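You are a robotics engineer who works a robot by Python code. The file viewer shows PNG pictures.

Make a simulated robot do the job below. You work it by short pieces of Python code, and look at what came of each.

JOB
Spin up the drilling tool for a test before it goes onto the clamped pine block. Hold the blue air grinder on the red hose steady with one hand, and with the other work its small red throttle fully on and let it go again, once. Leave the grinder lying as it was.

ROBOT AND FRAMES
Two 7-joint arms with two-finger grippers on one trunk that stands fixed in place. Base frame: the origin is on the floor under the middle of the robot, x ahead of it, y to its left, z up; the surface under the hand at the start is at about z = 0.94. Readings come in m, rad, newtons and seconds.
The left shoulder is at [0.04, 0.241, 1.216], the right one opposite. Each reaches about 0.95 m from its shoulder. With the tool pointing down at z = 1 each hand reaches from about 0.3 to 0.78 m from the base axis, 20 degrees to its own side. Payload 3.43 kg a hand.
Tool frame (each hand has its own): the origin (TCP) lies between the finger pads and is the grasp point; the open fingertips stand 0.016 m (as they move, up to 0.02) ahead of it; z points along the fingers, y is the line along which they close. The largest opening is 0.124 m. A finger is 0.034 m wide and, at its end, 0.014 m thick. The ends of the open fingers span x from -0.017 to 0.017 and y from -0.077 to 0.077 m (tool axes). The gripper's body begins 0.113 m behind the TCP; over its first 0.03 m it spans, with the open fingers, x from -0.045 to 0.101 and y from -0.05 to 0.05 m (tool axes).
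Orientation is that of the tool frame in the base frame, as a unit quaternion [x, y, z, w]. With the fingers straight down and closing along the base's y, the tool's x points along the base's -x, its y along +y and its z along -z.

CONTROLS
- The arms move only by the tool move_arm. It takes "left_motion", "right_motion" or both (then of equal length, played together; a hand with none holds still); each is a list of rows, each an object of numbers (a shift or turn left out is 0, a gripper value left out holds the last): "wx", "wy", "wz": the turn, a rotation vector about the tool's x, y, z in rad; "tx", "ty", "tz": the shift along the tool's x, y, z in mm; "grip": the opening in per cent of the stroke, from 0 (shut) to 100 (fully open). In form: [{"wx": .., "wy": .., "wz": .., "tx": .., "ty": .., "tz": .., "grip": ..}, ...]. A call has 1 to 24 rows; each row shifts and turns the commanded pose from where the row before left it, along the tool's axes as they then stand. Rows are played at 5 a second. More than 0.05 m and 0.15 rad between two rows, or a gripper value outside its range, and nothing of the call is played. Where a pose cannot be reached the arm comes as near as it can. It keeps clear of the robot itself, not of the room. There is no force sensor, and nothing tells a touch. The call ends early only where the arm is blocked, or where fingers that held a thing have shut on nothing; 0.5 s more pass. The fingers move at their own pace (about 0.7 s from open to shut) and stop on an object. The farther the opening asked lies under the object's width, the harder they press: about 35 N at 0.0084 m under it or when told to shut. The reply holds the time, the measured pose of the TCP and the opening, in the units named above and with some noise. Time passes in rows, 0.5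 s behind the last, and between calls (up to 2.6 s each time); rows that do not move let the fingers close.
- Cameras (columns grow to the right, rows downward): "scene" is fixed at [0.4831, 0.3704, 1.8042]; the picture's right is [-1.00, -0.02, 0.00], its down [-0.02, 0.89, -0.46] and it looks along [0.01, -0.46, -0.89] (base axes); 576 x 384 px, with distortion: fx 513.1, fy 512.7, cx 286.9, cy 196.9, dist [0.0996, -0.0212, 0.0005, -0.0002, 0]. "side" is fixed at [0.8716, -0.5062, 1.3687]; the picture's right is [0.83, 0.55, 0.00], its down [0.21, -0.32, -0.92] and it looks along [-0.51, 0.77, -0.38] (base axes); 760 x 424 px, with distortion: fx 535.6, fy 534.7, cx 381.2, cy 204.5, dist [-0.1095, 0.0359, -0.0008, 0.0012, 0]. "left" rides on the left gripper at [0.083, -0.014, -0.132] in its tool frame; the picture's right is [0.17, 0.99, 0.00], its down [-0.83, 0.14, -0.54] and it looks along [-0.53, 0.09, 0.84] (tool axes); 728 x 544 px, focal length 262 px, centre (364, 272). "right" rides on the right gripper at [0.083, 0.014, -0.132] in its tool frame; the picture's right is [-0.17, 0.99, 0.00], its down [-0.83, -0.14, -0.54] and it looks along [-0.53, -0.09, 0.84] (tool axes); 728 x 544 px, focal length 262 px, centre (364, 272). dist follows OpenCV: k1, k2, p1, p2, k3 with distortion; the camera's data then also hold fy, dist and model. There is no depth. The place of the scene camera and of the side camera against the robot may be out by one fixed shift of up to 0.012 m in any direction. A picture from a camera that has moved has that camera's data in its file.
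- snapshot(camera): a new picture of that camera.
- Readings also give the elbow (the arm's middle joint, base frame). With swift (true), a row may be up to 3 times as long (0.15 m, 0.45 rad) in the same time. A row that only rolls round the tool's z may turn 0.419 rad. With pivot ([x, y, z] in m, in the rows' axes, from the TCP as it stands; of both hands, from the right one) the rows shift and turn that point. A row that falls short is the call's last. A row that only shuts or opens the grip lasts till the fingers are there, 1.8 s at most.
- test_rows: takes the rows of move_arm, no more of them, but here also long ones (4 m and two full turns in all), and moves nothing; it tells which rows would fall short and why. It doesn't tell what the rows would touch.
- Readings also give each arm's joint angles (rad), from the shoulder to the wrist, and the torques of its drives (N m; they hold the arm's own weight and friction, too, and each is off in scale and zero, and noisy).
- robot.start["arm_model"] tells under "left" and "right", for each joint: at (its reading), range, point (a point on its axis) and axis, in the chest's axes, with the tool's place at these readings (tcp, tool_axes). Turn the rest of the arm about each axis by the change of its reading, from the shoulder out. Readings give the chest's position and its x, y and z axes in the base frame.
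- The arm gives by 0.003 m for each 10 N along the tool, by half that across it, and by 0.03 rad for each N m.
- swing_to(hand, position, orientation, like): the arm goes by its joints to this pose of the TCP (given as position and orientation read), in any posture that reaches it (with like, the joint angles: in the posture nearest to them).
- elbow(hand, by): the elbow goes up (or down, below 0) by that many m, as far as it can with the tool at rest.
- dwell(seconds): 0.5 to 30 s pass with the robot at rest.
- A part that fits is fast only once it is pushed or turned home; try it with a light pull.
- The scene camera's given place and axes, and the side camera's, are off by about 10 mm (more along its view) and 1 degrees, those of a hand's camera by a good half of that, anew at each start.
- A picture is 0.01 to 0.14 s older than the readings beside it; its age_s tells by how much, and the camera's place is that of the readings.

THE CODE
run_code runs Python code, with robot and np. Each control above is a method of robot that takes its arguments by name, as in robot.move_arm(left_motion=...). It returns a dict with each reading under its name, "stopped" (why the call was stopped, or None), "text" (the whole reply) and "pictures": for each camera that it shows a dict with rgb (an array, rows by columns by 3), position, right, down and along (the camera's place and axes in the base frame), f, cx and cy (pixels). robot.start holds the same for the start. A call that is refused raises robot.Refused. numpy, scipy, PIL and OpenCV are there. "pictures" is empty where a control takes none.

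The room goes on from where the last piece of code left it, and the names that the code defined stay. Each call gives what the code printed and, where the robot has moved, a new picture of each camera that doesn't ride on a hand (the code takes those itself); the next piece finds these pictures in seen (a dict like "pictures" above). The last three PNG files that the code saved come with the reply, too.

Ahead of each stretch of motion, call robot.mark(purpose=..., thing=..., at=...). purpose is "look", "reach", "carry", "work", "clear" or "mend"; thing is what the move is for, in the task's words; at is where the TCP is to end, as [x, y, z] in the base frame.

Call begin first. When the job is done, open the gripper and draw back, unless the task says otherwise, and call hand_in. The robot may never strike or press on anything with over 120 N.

Request:
begin()

```text
The code runs in /workdir/runs/start0.
clock: 0.0
left_position: [0.288, 0.18, 1.2568]
left_orientation: [-0.044, 0.999, -0.001, 0.001]
left_opening: 0.1239
left_joint angles: [2.136, 0.813, -1.23, 2.166, -1.733, 2.454, -2.438]
left_joint torques: [12.89, -3.42, 3.16, -5.71, -0.11, -0.06, 0.02]
left_elbow: [0.2664, 0.4853, 1.3716]
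right_position: [0.3275, -0.0944, 1.2173]
right_orientation: [-0.042, 0.999, 0.001, -0.001]
right_opening: 0.1239
right_joint angles: [1.97, 0.555, -1.218, 2.089, -1.85, 2.354, -2.421]
right_joint torques: [16.73, -1.0, 7.73, -5.2, -0.13, -0.13, 0.08]
right_elbow: [0.3381, -0.4091, 1.3536]
chest position: [0.0002, -0.0002, 1.2162]
chest axes: [[1.0, 0.0, 0.0], [0.0, 1.0, 0.0], [0.0, 0.0, 1.0]]
at 0 s; pictures: scene, side
```

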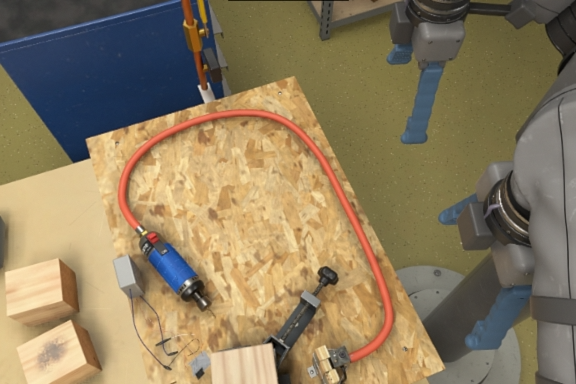

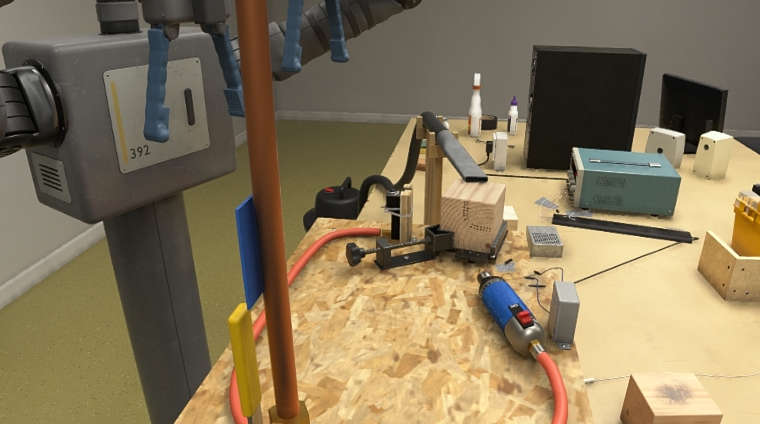

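```python
from PIL import Image
import cv2
print(robot.start.keys())
P=robot.start['pictures']
for k,v in P.items(): print(k,{a:b for a,b in v.items() if a!='rgb'})
def crop(p,box,s,name):
    im=Image.fromarray(p['rgb'] if isinstance(p,dict) else p).crop(box)
    im=im.resize((im.width*s,im.height*s),Image.BICUBIC); im.save(name)
crop(P['scene'],(100,200,240,340),7,'a.png')
crop(P['side'],(460,250,600,390),7,'b.png')
L=robot.snapshot(camera='left'); R=robot.snapshot(camera='right')
print(L.keys())
Image.fromarray(np.hstack([L['pictures']['left']['rgb'],R['pictures']['right']['rgb']])).save('c.png')
print(robot.start['arm_model'])
```

```text
dict_keys(['stopped', 'text', 'clock', 'left_position', 'left_orientation', 'left_opening', 'left_joint angles', 'left_joint torques', 'left_elbow', 'right_position', 'right_orientation', 'right_opening', 'right_joint angles', 'right_joint torques', 'right_elbow', 'chest position', 'chest axes', 'pictures', 'arm_model'])
scene {'position': array([0.4831, 0.3704, 1.8042]), 'right': array([-0.9998, -0.0187,  0.    ]), 'down': array([-0.0166,  0.8872, -0.4611]), 'along': array([ 0.0086, -0.4611, -0.8873]), 'f': 513.1, 'cx': 286.9, 'cy': 196.9, 'fy': 512.7, 'dist': array([ 0.0996, -0.0212,  0.0005, -0.0002,  0.    ]), 'model': 'radial', 'age_s': 0.058}
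right {'position': array([ 0.2444, -0.0864,  1.3508]), 'right': array([0.0818, 0.9966, 0.0029]), 'down': array([ 0.8401, -0.0705,  0.5378]), 'along': array([ 0.5362, -0.0415, -0.8431]), 'f': 261.8, 'cx': 364.0, 'cy': 272.0, 'age_s': 0.024}
left {'position': array([0.2074, 0.1608, 1.3893]), 'right': array([-2.500e-01,  9.683e-01, -3.000e-04]), 'down': array([0.8161, 0.211 , 0.5379]), 'along': array([ 0.521 ,  0.1342, -0.8429]), 'f': 261.8, 'cx': 364.0, 'cy': 272.0, 'age_s': 0.027}
side {'position': array([ 0.8716, -0.5062,  1.3687]), 'right': array([0.8344, 0.5511, 0.    ]), 'down': array([ 0.2102, -0.3183, -0.9244]), 'along': array([-0.5095,  0.7714, -0.3814]), 'f': 535.6, 'cx': 381.2, 'cy': 204.5, 'fy': 534.7, 'dist': array([-0.1095,  0.0359, -0.0008,  0.0012,  0.    ]), 'model': 'radial', 'age_s': 0.084}
dict_keys(['stopped', 'text', 'taken', 'pictures'])
{'left': {'at': [2.13576, 0.81315, -1.22958, 2.16665, -1.73276, 2.45463, -2.43857], 'range': [[-1.15192, 2.96706], [-0.40143, 2.56563], [-2.56563, 2.56563], [0.03491, 2.51327], [-2.86234, 2.86234], [-2.86234, 2.86234], [-3.00197, 3.00197]], 'point': [[0.04, 0.1683, 0.0], [0.04, 0.2412, 0.0], [0.1038, 0.3211, 0.0404], [0.265, 0.4871, 0.155], [0.2875, 0.3941, 0.2112], [0.2886, 0.1806, 0.286], [0.2885, 0.1805, 0.231]], 'axis': [[0.0, -1.0, 0.0], [-0.5354, 0.0, 0.8446], [-0.5804, -0.7265, -0.3679], [0.7099, -0.2299, -0.6657], [-0.0045, 0.9437, -0.3308], [0.5006, 0.7074, 0.4991], [0.0004, 0.0013, 1.0]], 'slides': [False, False, False, False, False, False, False], 'tcp': [0.2885, 0.1802, 0.041], 'tool_axes': [[-0.9962, -0.0868, 0.0005], [-0.0868, 0.9962, -0.0012], [-0.0004, -0.0013, -1.0]]}, 'right': {'at': [1.96995, 0.55589, -1.21789, 2.08846, -1.85022, 2.35375, -2.42007], 'range': [[-1.15192, 2.96706], [-0.40143, 2.56563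], [-2.56563, 2.56563], [0.03491, 2.51327], [-2.86234, 2.86234], [-2.86234, 2.86234], [-3.00197, 3.00197]], 'point': [[0.04, -0.1684, 0.0], [0.04, -0.2413, 0.0], [0.126, -0.2992, 0.0363], [0.3367, -0.4096, 0.1369], [0.3515, -0.3101, 0.1836], [0.3272, -0.0943, 0.2471], [0.3271, -0.0942, 0.1921]], 'axis': [[0.0, -1.0, 0.0], [0.3886, 0.0, -0.9214], [0.7827, -0.5277, 0.3301], [-0.5327, -0.2935, 0.7938], [-0.1076, 0.9538, 0.2805], [-0.6253, 0.6005, -0.4984], [-0.0011, 0.0018, -1.0]], 'slides': [False, False, False, False, False, False, False], 'tcp': [0.3269, -0.0938, 0.0021], 'tool_axes': [[-0.9964, -0.0844, 0.0009], [-0.0844, 0.9964, 0.0019], [-0.0011, 0.0018, -1.0]]}}
at 0 s; pictures: a.png, b.png, c.png
```

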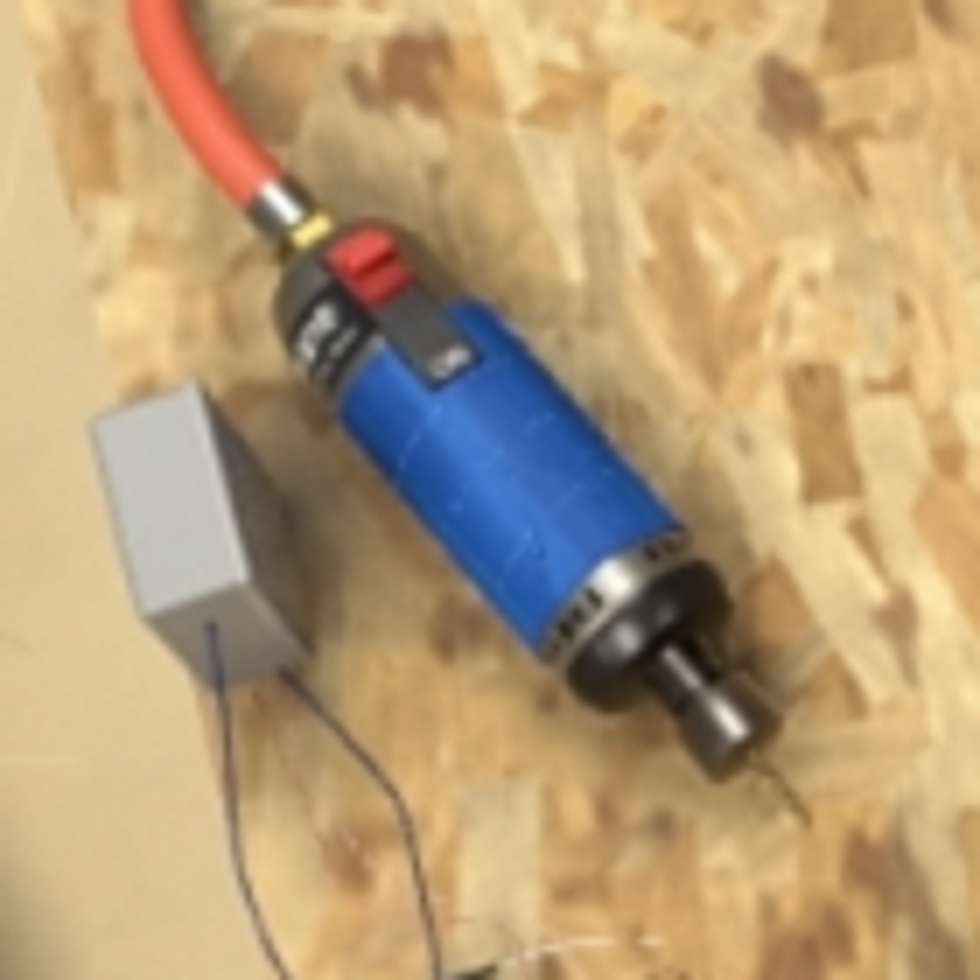

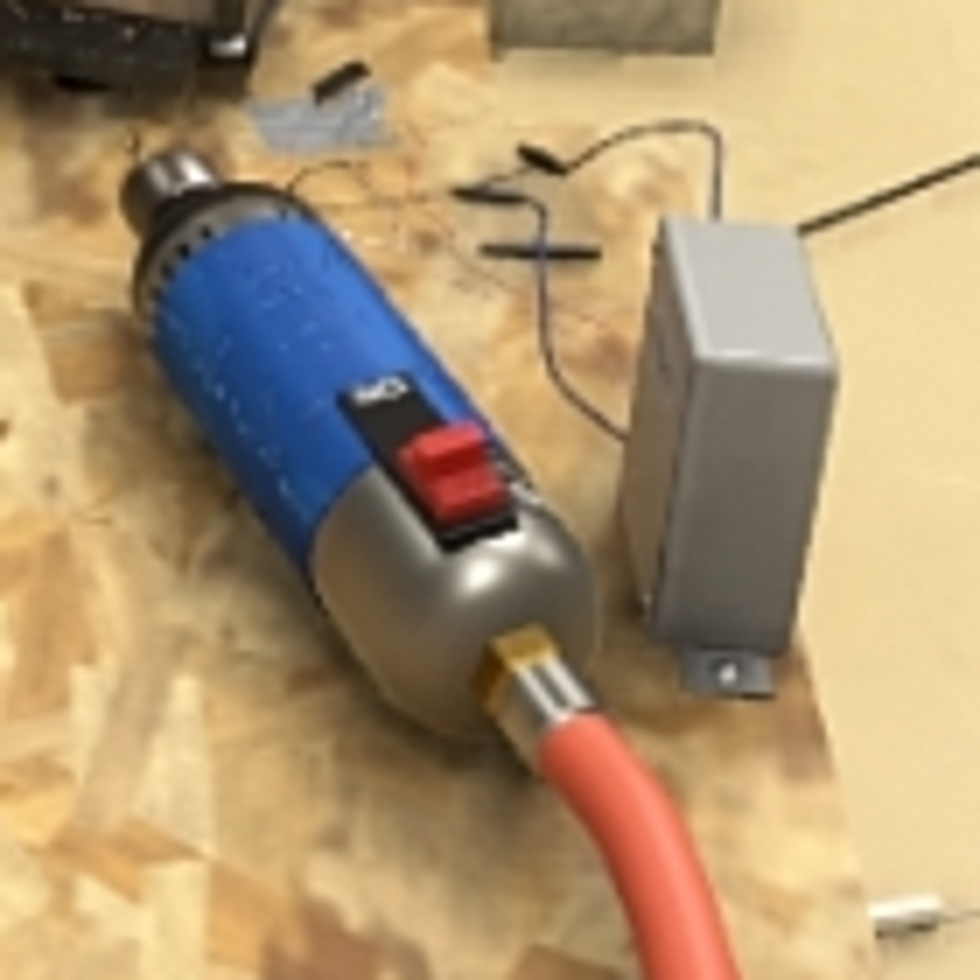

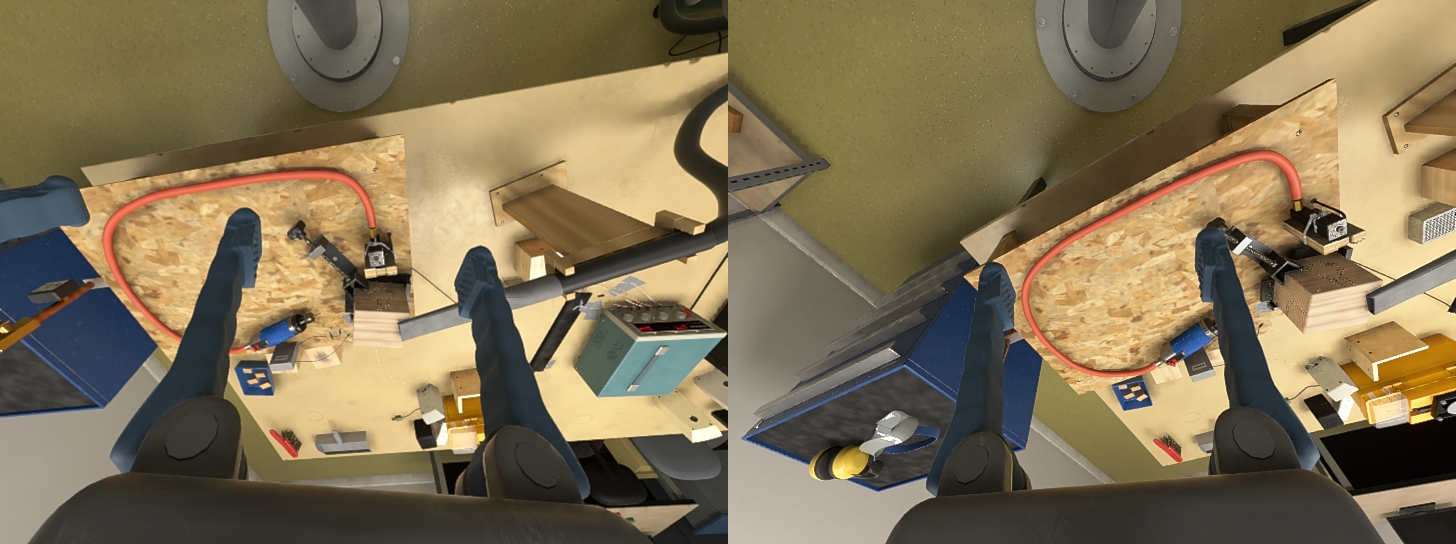

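```python
from scipy.spatial.transform import Rotation as Rot
def KD(c):
    K=np.array([[c['f'],0,c['cx']],[0,c.get('fy',c['f']),c['cy']],[0,0,1.]]); D=np.array(c.get('dist',np.zeros(5)),float); return K,D
def Rc(c): return np.array([c['right'],c['down'],c['along']],float).T
def ray(c,uv):
    K,D=KD(c); n=cv2.undistortPoints(np.array([[uv]],float),K,D)[0,0]
    d=Rc(c)@np.array([n[0],n[1],1]); return np.array(c['position']),d/np.linalg.norm(d)
def proj(c,X):
    K,D=KD(c); X=np.atleast_2d(X); Y=(X-c['position'])@Rc(c)
    return cv2.projectPoints(Y,np.zeros(3),np.zeros(3),K,D)[0][:,0]
def tri(obs):
    A=np.zeros((3,3));b=np.zeros(3);rs=[ray(c,uv) for c,uv in obs]
    for o,d in rs:
        M=np.eye(3)-np.outer(d,d);A+=M;b+=M@o
    X=np.linalg.solve(A,b)
    return X,[round(float(np.linalg.norm(np.cross(X-o,d))),4) for o,d in rs]
def onz(c,uv,z):
    o,d=ray(c,uv); return o+d*(z-o[2])/d[2]
def avg(cam,n=6):
    ps=[robot.snapshot(camera=cam)['pictures'][cam] for _ in range(n)]
    p=dict(ps[0]); p['rgb']=np.mean([q['rgb'].astype(float) for q in ps],0).round().astype(np.uint8)
    for k in ['position','right','down','along']: p[k]=np.mean([q[k] for q in ps],0)
    return p
S0=avg('scene');D0=avg('side');L0=avg('left');R0=avg('right')
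np.set_printoptions(precision=4,suppress=True)
def a(x,y): return (100+(x+.5)/7-.5,200+(y+.5)/7-.5)
def b(x,y): return (460+(x+.5)/7-.5,250+(y+.5)/7-.5)
for n,p,q in [('ON',(450,362),(380,390)),('ridge',(366,255),(447,440)),('brass',(308,232),(515,660)),('hosestart',(262,192),(572,735)),('bit tip',(808,825),(135,135)),('chuck',(725,725),(168,185)),
  ('box1',(92,425),(835,362)),('box2',(195,382),(695,357)),('box3',(247,580),(663,218)),('box4',(145,615),(797,228))]:
    print(n,*tri([(S0,a(*p)),(D0,b(*q))]))
crop(L0,(220,280,340,390),8,'a.png');crop(R0,(400,290,520,400),8,'b.png')
crop(D0,(0,0,760,424),2,'c.png')
```

```text
ON [0.6962 0.0579 0.9974] [0.002, 0.002]
ridge [0.7166 0.0346 1.0072] [0.0015, 0.0015]
brass [0.7387 0.0173 0.9808] [0.0008, 0.0008]
hosestart [0.7525 0.0057 0.9786] [0.001, 0.001]
bit tip [0.6047 0.161  0.9735] [0.0017, 0.0017]
chuck [0.6237 0.1386 0.9779] [0.0001, 0.0001]
box1 [0.7698 0.0811 1.0158] [0.0012, 0.0012]
box2 [0.7484 0.0702 1.0155] [0.0011, 0.0011]
box3 [0.729  0.1169 1.0141] [0.0008, 0.0008]
box4 [0.7509 0.1255 1.0145] [0.0016, 0.0016]
at 0 s; pictures: a.png, b.png, c.png
```

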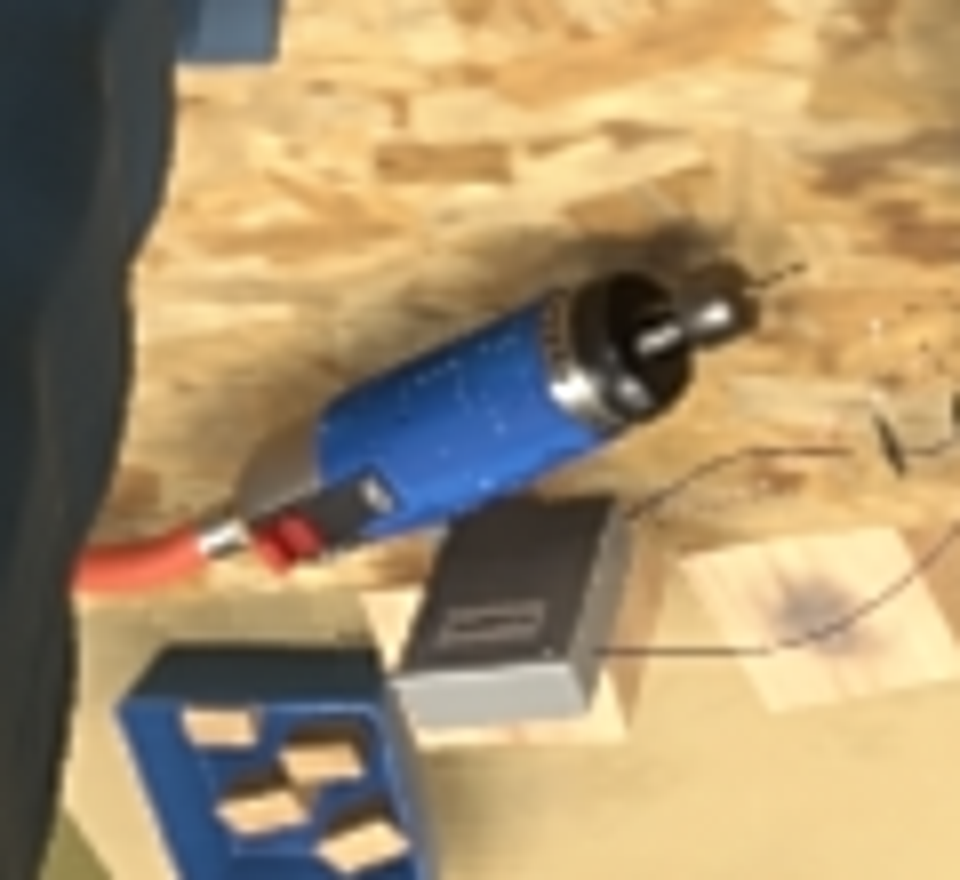

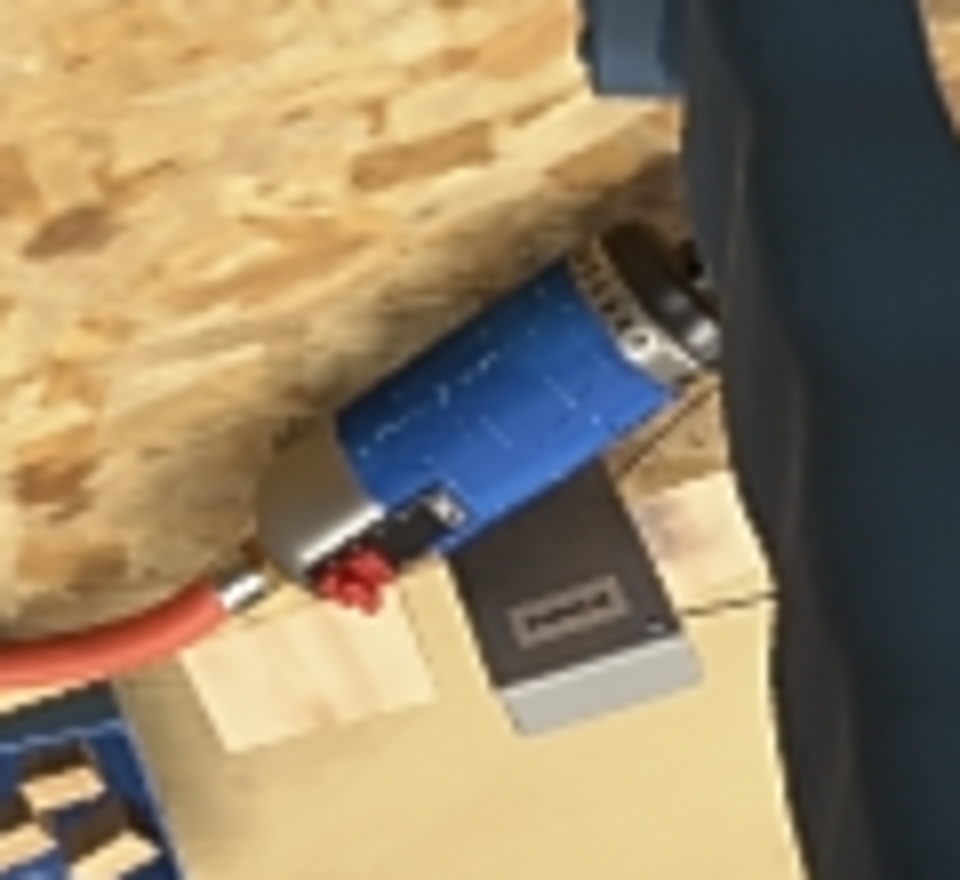

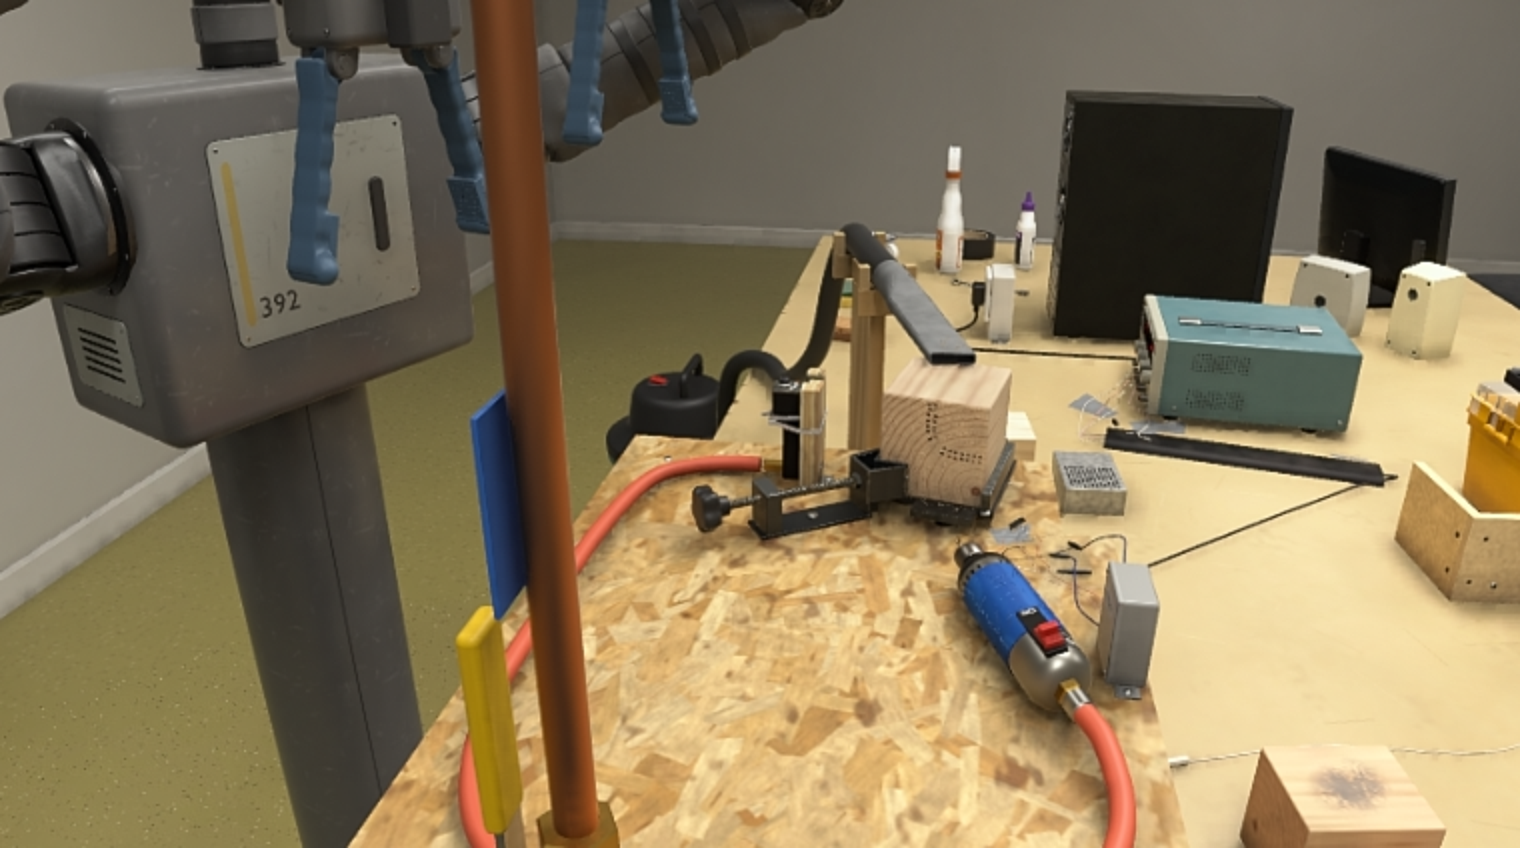

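```python
def l(x,y): return (220+(x+.5)/8-.5,280+(y+.5)/8-.5)
def r(x,y): return (400+(x+.5)/8-.5,290+(y+.5)/8-.5)
pts={'ON':[a(450,362),b(380,390),l(375,494),r(447,506)],
'ridge':[a(366,255),b(447,440),l(278,553),r(362,595)],
'box1':[a(92,425),b(835,362),l(415,730),r(522,738)],
'box2':[a(195,382),b(695,357),l(395,682),r(497,690)],
'box3':[a(247,580),b(663,218),l(570,665),r(677,634)],
'box4':[a(145,615),b(797,228),l(588,712),r(703,680)]}
cams=[S0,D0,L0,R0]
for n,p in pts.items(): print(n,*tri(list(zip(cams,p))), *tri(list(zip(cams[2:],p[2:]))))
def ortho(c,z,x0=0.25,x1=0.85,y0=-0.25,y1=0.35,res=0.001):
    xs=np.arange(x0,x1,res);ys=np.arange(y1,y0,-res)
    X,Y=np.meshgrid(xs,ys);uv=proj(c,np.c_[X.ravel(),Y.ravel(),np.full(X.size,z)]).reshape(*X.shape,2).astype(np.float32)
    return cv2.remap(c['rgb'],uv[...,0],uv[...,1],cv2.INTER_CUBIC)
O=[ortho(c,0.945) for c in cams]
Image.fromarray(np.vstack([np.hstack(O[:2]),np.hstack(O[2:])])).save('a.png')
crop(S0,(0,0,576,384),2,'b.png')
crop(L0,(0,0,728,544),2,'c.png')
```

```text
ON [0.6917 0.0627 0.9891] [0.0089, 0.0064, 0.0064, 0.006] [0.6787 0.064  0.9931] [0.0011, 0.0011]
ridge [0.7122 0.0399 0.9985] [0.0097, 0.0059, 0.0072, 0.006] [0.6984 0.0419 1.0024] [0.0017, 0.0017]
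box1 [0.7663 0.085  1.0072] [0.0082, 0.0068, 0.0066, 0.0069] [0.7485 0.085  1.0125] [0.0005, 0.0005]
box2 [0.7447 0.076  1.0072] [0.0095, 0.0054, 0.0054, 0.0067] [0.7326 0.0777 1.0095] [0.0002, 0.0002]
box3 [0.7257 0.1219 1.0063] [0.0084, 0.0052, 0.0054, 0.005] [0.7203 0.1236 1.0043] [0.0004, 0.0004]
box4 [0.7471 0.1307 1.0058] [0.0088, 0.0068, 0.006, 0.0066] [0.7344 0.131  1.0082] [0.0004, 0.0004]
at 0 s; pictures: a.png, b.png, c.png
```

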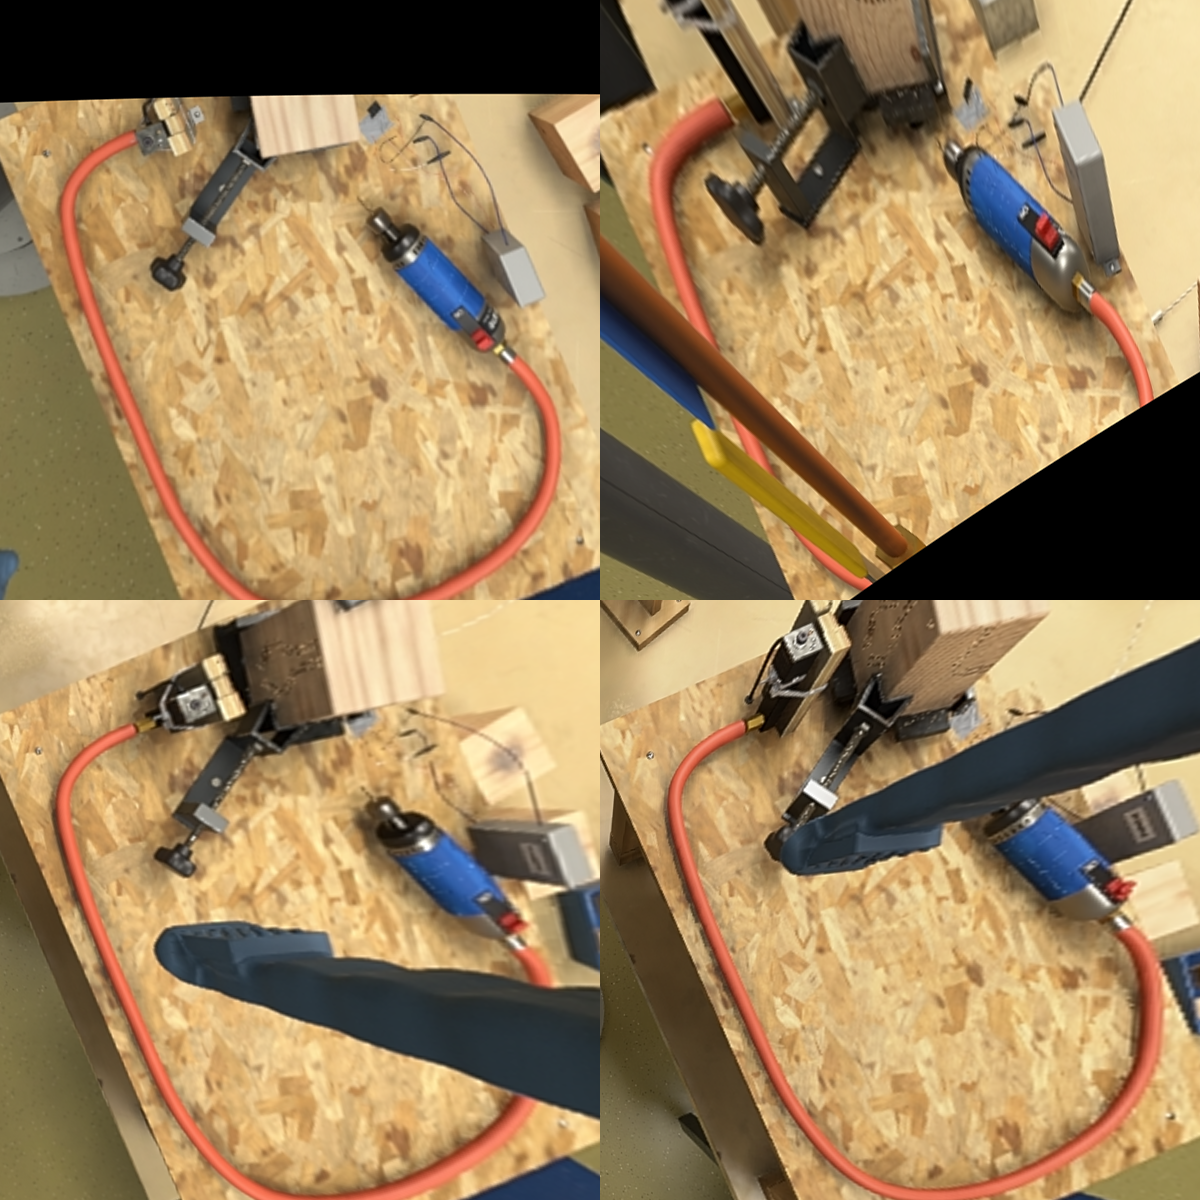

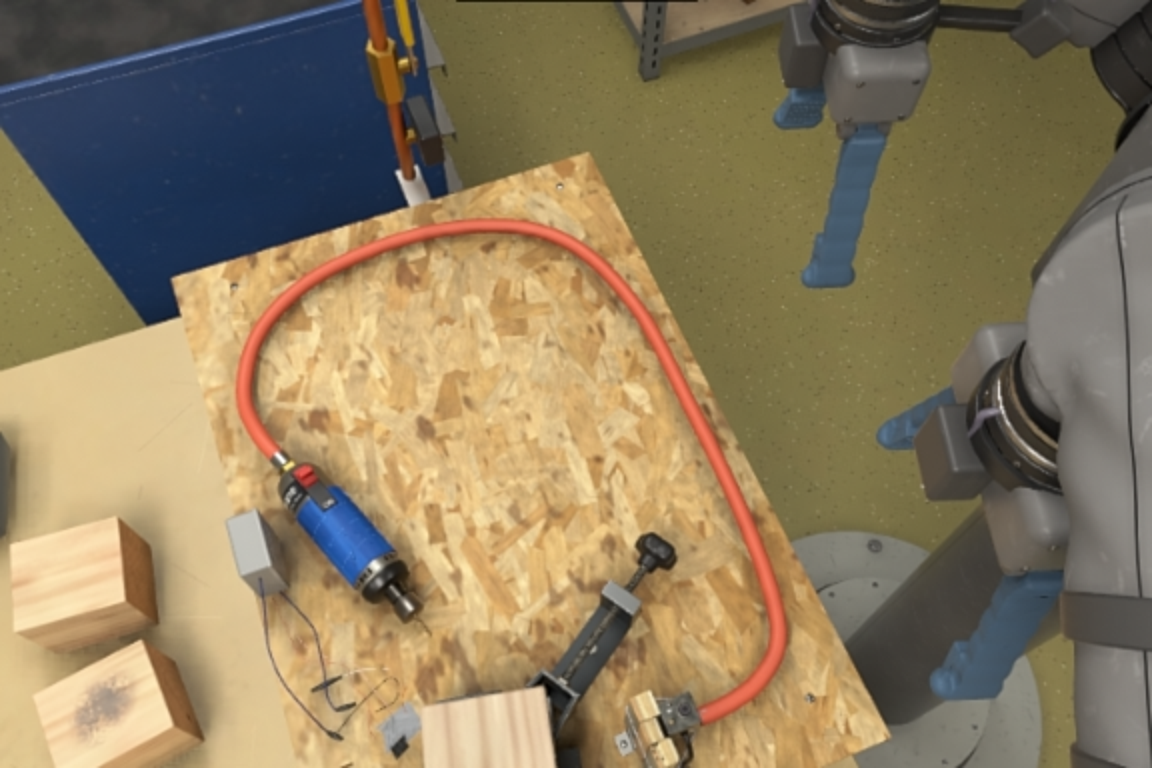

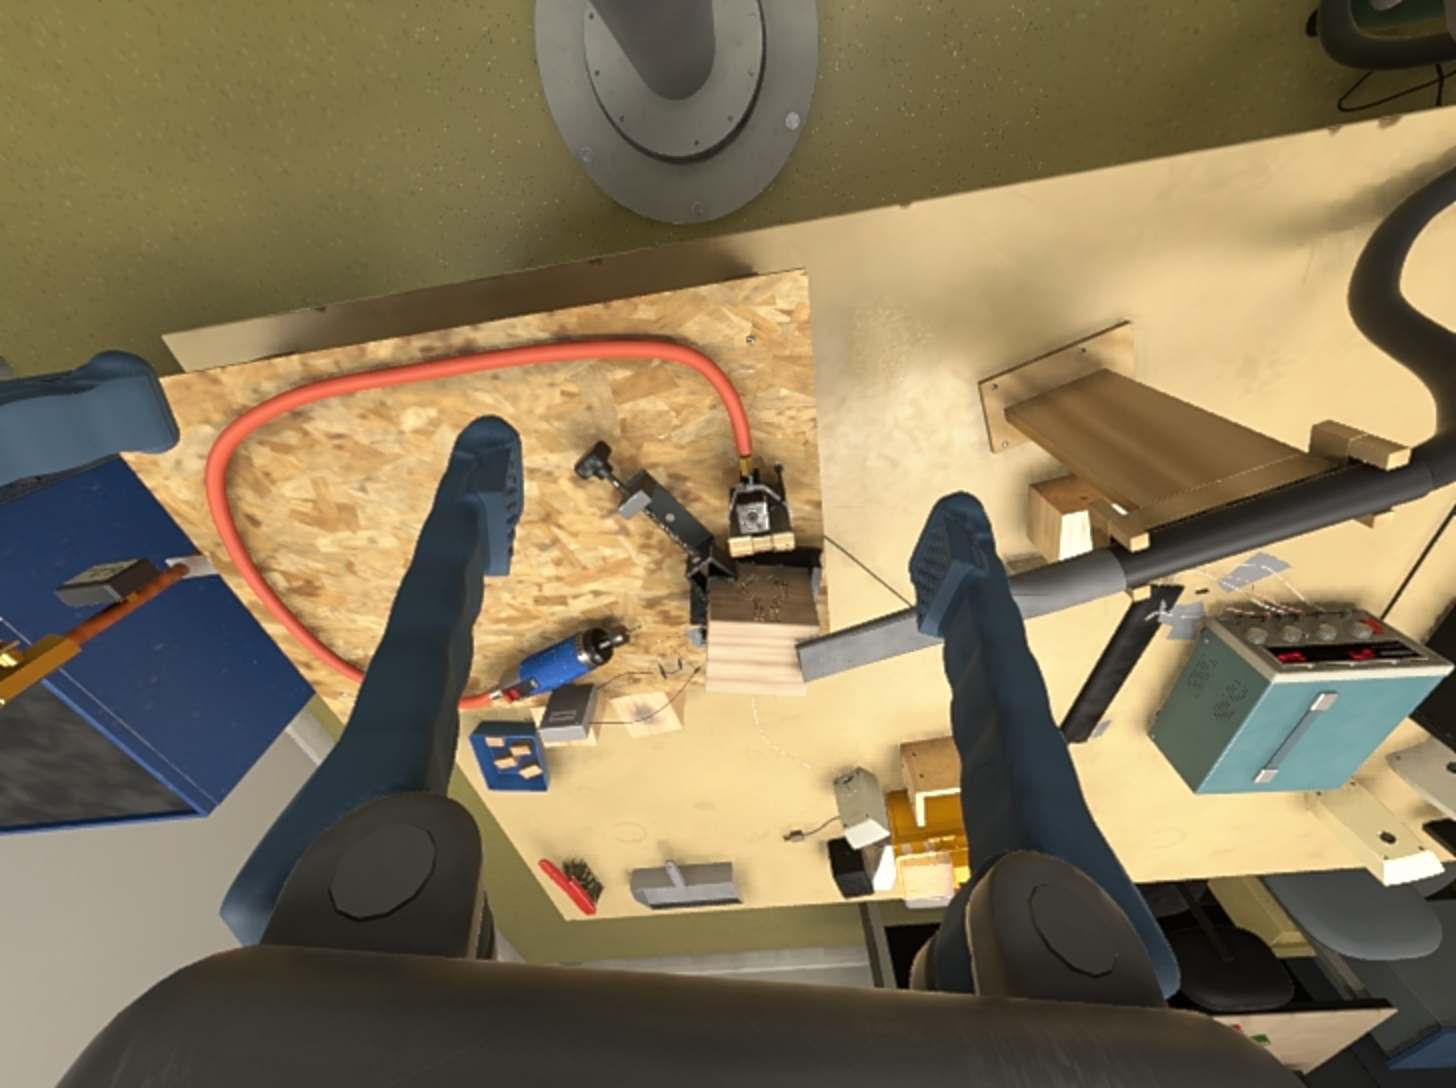

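```python
from scipy.optimize import least_squares
def gray(o):
    g=cv2.cvtColor(o,cv2.COLOR_RGB2GRAY).astype(np.float32); return cv2.GaussianBlur(g,(0,0),1.2)-cv2.GaussianBlur(g,(0,0),8)
def woodmask(o):
    h=cv2.cvtColor(o,cv2.COLOR_RGB2HSV); return (h[...,0]>=10)&(h[...,0]<=24)&(h[...,2]>90)&(h[...,1]>40)
def match(ca,cb,z,box=(0.25,0.85,-0.25,0.35),res=0.001,w=20,s=28,step=24,thr=0.72):
    oa=ortho(ca,z,*box,res);ob=ortho(cb,z,*box,res);ga,gb=gray(oa),gray(ob);ma,mb=woodmask(oa),woodmask(ob);out=[]
    H,W=ga.shape
    for i in range(w+s,H-w-s,step):
        for j in range(w+s,W-w-s,step):
            if ma[i-w:i+w+1,j-w:j+w+1].mean()<0.98: continue
            m=cv2.matchTemplate(gb[i-w-s:i+w+s+1,j-w-s:j+w+s+1],ga[i-w:i+w+1,j-w:j+w+1],cv2.TM_CCOEFF_NORMED)
            _,v,_,(x,y)=cv2.minMaxLoc(m)
            if v<thr or min(x,y)==0 or max(x,y)==2*s: continue
            if mb[i+y-s-w:i+y-s+w+1,j+x-s-w:j+x-s+w+1].mean()<0.98: continue
            dx=.5*(m[y,x-1]-m[y,x+1])/(m[y,x-1]-2*v+m[y,x+1]);dy=.5*(m[y-1,x]-m[y+1,x])/(m[y-1,x]-2*v+m[y+1,x])
            Xa=np.array([box[0]+j*res,box[3]-i*res,z]);Xb=Xa+np.array([x+dx-s,-(y+dy-s),0])*res
            if Xa[0]+0.36*Xa[1]>0.79: continue
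            out.append((proj(ca,Xa)[0],proj(cb,Xb)[0]))
    return out
M={}
for i in range(4):
    for j in range(i+1,4):
        M[i,j]=match(cams[i],cams[j],0.942); print(i,j,len(M[i,j]))
def adj(c,p):
    d=dict(c);R=Rc(c);d['position']=np.array(c['position'])+R@p[:3];R2=R@Rot.from_rotvec(p[3:]).as_matrix()
    d['right'],d['down'],d['along']=R2.T;return d
def rays(c,uv):
    K,D=KD(c); n=cv2.undistortPoints(np.array(uv,float).reshape(-1,1,2),K,D)[:,0]
    d=np.c_[n,np.ones(len(n))]@Rc(c).T; return d/np.linalg.norm(d,axis=1)[:,None]
def onzs(c,uv,z):
    d=rays(c,uv);o=np.array(c['position']);return o+d*((z-o[2])/d[:,2])[:,None]
sig=np.array([[.008,.008,.012,.012,.012,.012]]*2+[[.003,.003,.005,.007,.007,.007]]*2)
def res(x):
    p=x[:24].reshape(4,6);z=x[24];cs=[adj(c,q) for c,q in zip(cams,p)];out=[(p/sig).ravel(),[(z-.94)/.005]]
    for (i,j),m in M.items():
        if not m: continue
        m=np.array(m);out.append(((onzs(cs[i],m[:,0],z)-onzs(cs[j],m[:,1],z))[:,:2]/.0008).ravel())
    for n,q in pts.items():
        X,_=tri(list(zip(cs,q)))
        for c,uv in zip(cs,q): out.append((proj(c,X)[0]-uv)/.6)
    return np.concatenate(out)
sol=least_squares(res,np.r_[np.zeros(24),.94],loss='soft_l1',x_scale=0.01)
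print(sol.x[:24].reshape(4,6),sol.x[24],np.sqrt(np.mean(sol.fun**2)))
PA=sol.x[:24].reshape(4,6);cs=[adj(c,q) for c,q in zip(cams,PA)]
for n,p in pts.items(): print(n,*tri(list(zip(cs,p))))
for n,p,q in [('brass',(308,232),(515,660)),('hosestart',(262,192),(572,735)),('bit tip',(808,825),(135,135)),('chuck',(725,725),(168,185))]:
    print(n,*tri([(cs[0],a(*p)),(cs[1],b(*q))]))
print('pipe',tri([(cs[0],(380/2,42/2)),(cs[1],(576/2,825/2))]))
print('block',tri([(cs[0],(422/2,706/2)),(cs[1],(990/2,408/2)),(cs[2],(707/2,690/2))]),tri([(cs[0],(545/2,687/2)),(cs[1],(884/2,392/2)),(cs[2],(710/2,620/2))]))
print('nozzle',tri([(cs[1],(974/2,355/2)),(cs[2],(806/2,682/2))]))
```

```text
0 1 121
0 2 87
0 3 142
1 2 48
1 3 101
2 3 74
[[ 0.0029  0.0055  0.0172 -0.007  -0.0053 -0.0132]
 [-0.0009  0.0039  0.01    0.0017  0.0003  0.0037]
 [-0.0005  0.008   0.0073  0.0009 -0.0003 -0.0061]
 [-0.001  -0.0028 -0.0064 -0.0035  0.0007  0.0082]] 0.943996143101452 0.7281305990949725
ON [0.6914 0.0671 0.9886] [0.0001, 0.0005, 0.0005, 0.0007]
ridge [0.7118 0.0445 0.9978] [0.0007, 0.0004, 0.0007, 0.0001]
box1 [0.7649 0.0895 1.0067] [0.0016, 0.0008, 0.0017, 0.0002]
box2 [0.7436 0.0804 1.0066] [0.0002, 0.0005, 0.0009, 0.0003]
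box3 [0.7244 0.126  1.0061] [0.0005, 0.0007, 0.0015, 0.0013]
box4 [0.7456 0.1347 1.0057] [0.0008, 0.001, 0.0004, 0.0002]
brass [0.734  0.0276 0.9713] [0.0012, 0.0012]
hosestart [0.7479 0.0163 0.9688] [0.0011, 0.0011]
bit tip [0.6005 0.168  0.9668] [0.0004, 0.0004]
chuck [0.6194 0.1461 0.9708] [0.0015, 0.0015]
pipe (array([ 0.6732, -0.3179,  1.1122]), [0.0011, 0.0011])
block (array([0.5901, 0.2379, 1.0465]), [0.0021, 0.0013, 0.0014]) (array([0.5056, 0.2217, 1.047 ]), [0.0015, 0.0014, 0.0002])
nozzle (array([0.5437, 0.3193, 1.0577]), [0.0012, 0.0012])
at 0 s; pictures: none, as the robot has not moved
```

```python
def cr(p,box,s):
    im=Image.fromarray(p['rgb']).crop(box); return np.array(im.resize((im.width*s,im.height*s),Image.BICUBIC))
Image.fromarray(np.vstack([np.hstack([cr(D0,(125,85,195,155),7),cr(D0,(200,65,270,135),7),cr(D0,(280,10,350,80),7)]),np.hstack([cr(S0,(380,85,450,155),7),cr(L0,(25,165,95,235),7),cr(L0,(440,240,510,310),7)])])).save('a.png')
def overlay(c,box,s,lines):
    im=cr(c,box,s).copy()
    for Ln in lines:
        uv=(proj(c,np.array(Ln))-np.array(box[:2])+.5)*s-.5
        cv2.polylines(im,[np.round(uv*16).astype(np.int32)],False,(0,255,0),1,cv2.LINE_AA,4)
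    return im
Z=np.array([0,0,1.])
G=np.array([0.7125,0.0462,0.9655]);ang=np.radians(132.6)
def model(G,ang,R=0.022):
    u=np.array([np.cos(ang),np.sin(ang),0]);v=np.cross(Z,u);t=np.linspace(0,2*np.pi,50)
    Ls=[[G-0.05*u,G+0.165*u]]
    for s in (0.016,0.091): Ls.append([G+s*u+R*(np.cos(k)*v+np.sin(k)*Z) for k in t])
    return Ls
Ls=model(G,ang)
Image.fromarray(np.vstack([np.hstack([overlay(cs[0],(120,220,220,320),7,Ls),overlay(cs[1],(465,265,565,365),7,Ls)]),np.hstack([overlay(cs[2],(230,290,330,370),7,Ls),overlay(cs[3],(410,300,510,380),7,Ls)])])).save('b.png')
```

```text
at 0 s; pictures: a.png, b.png
```

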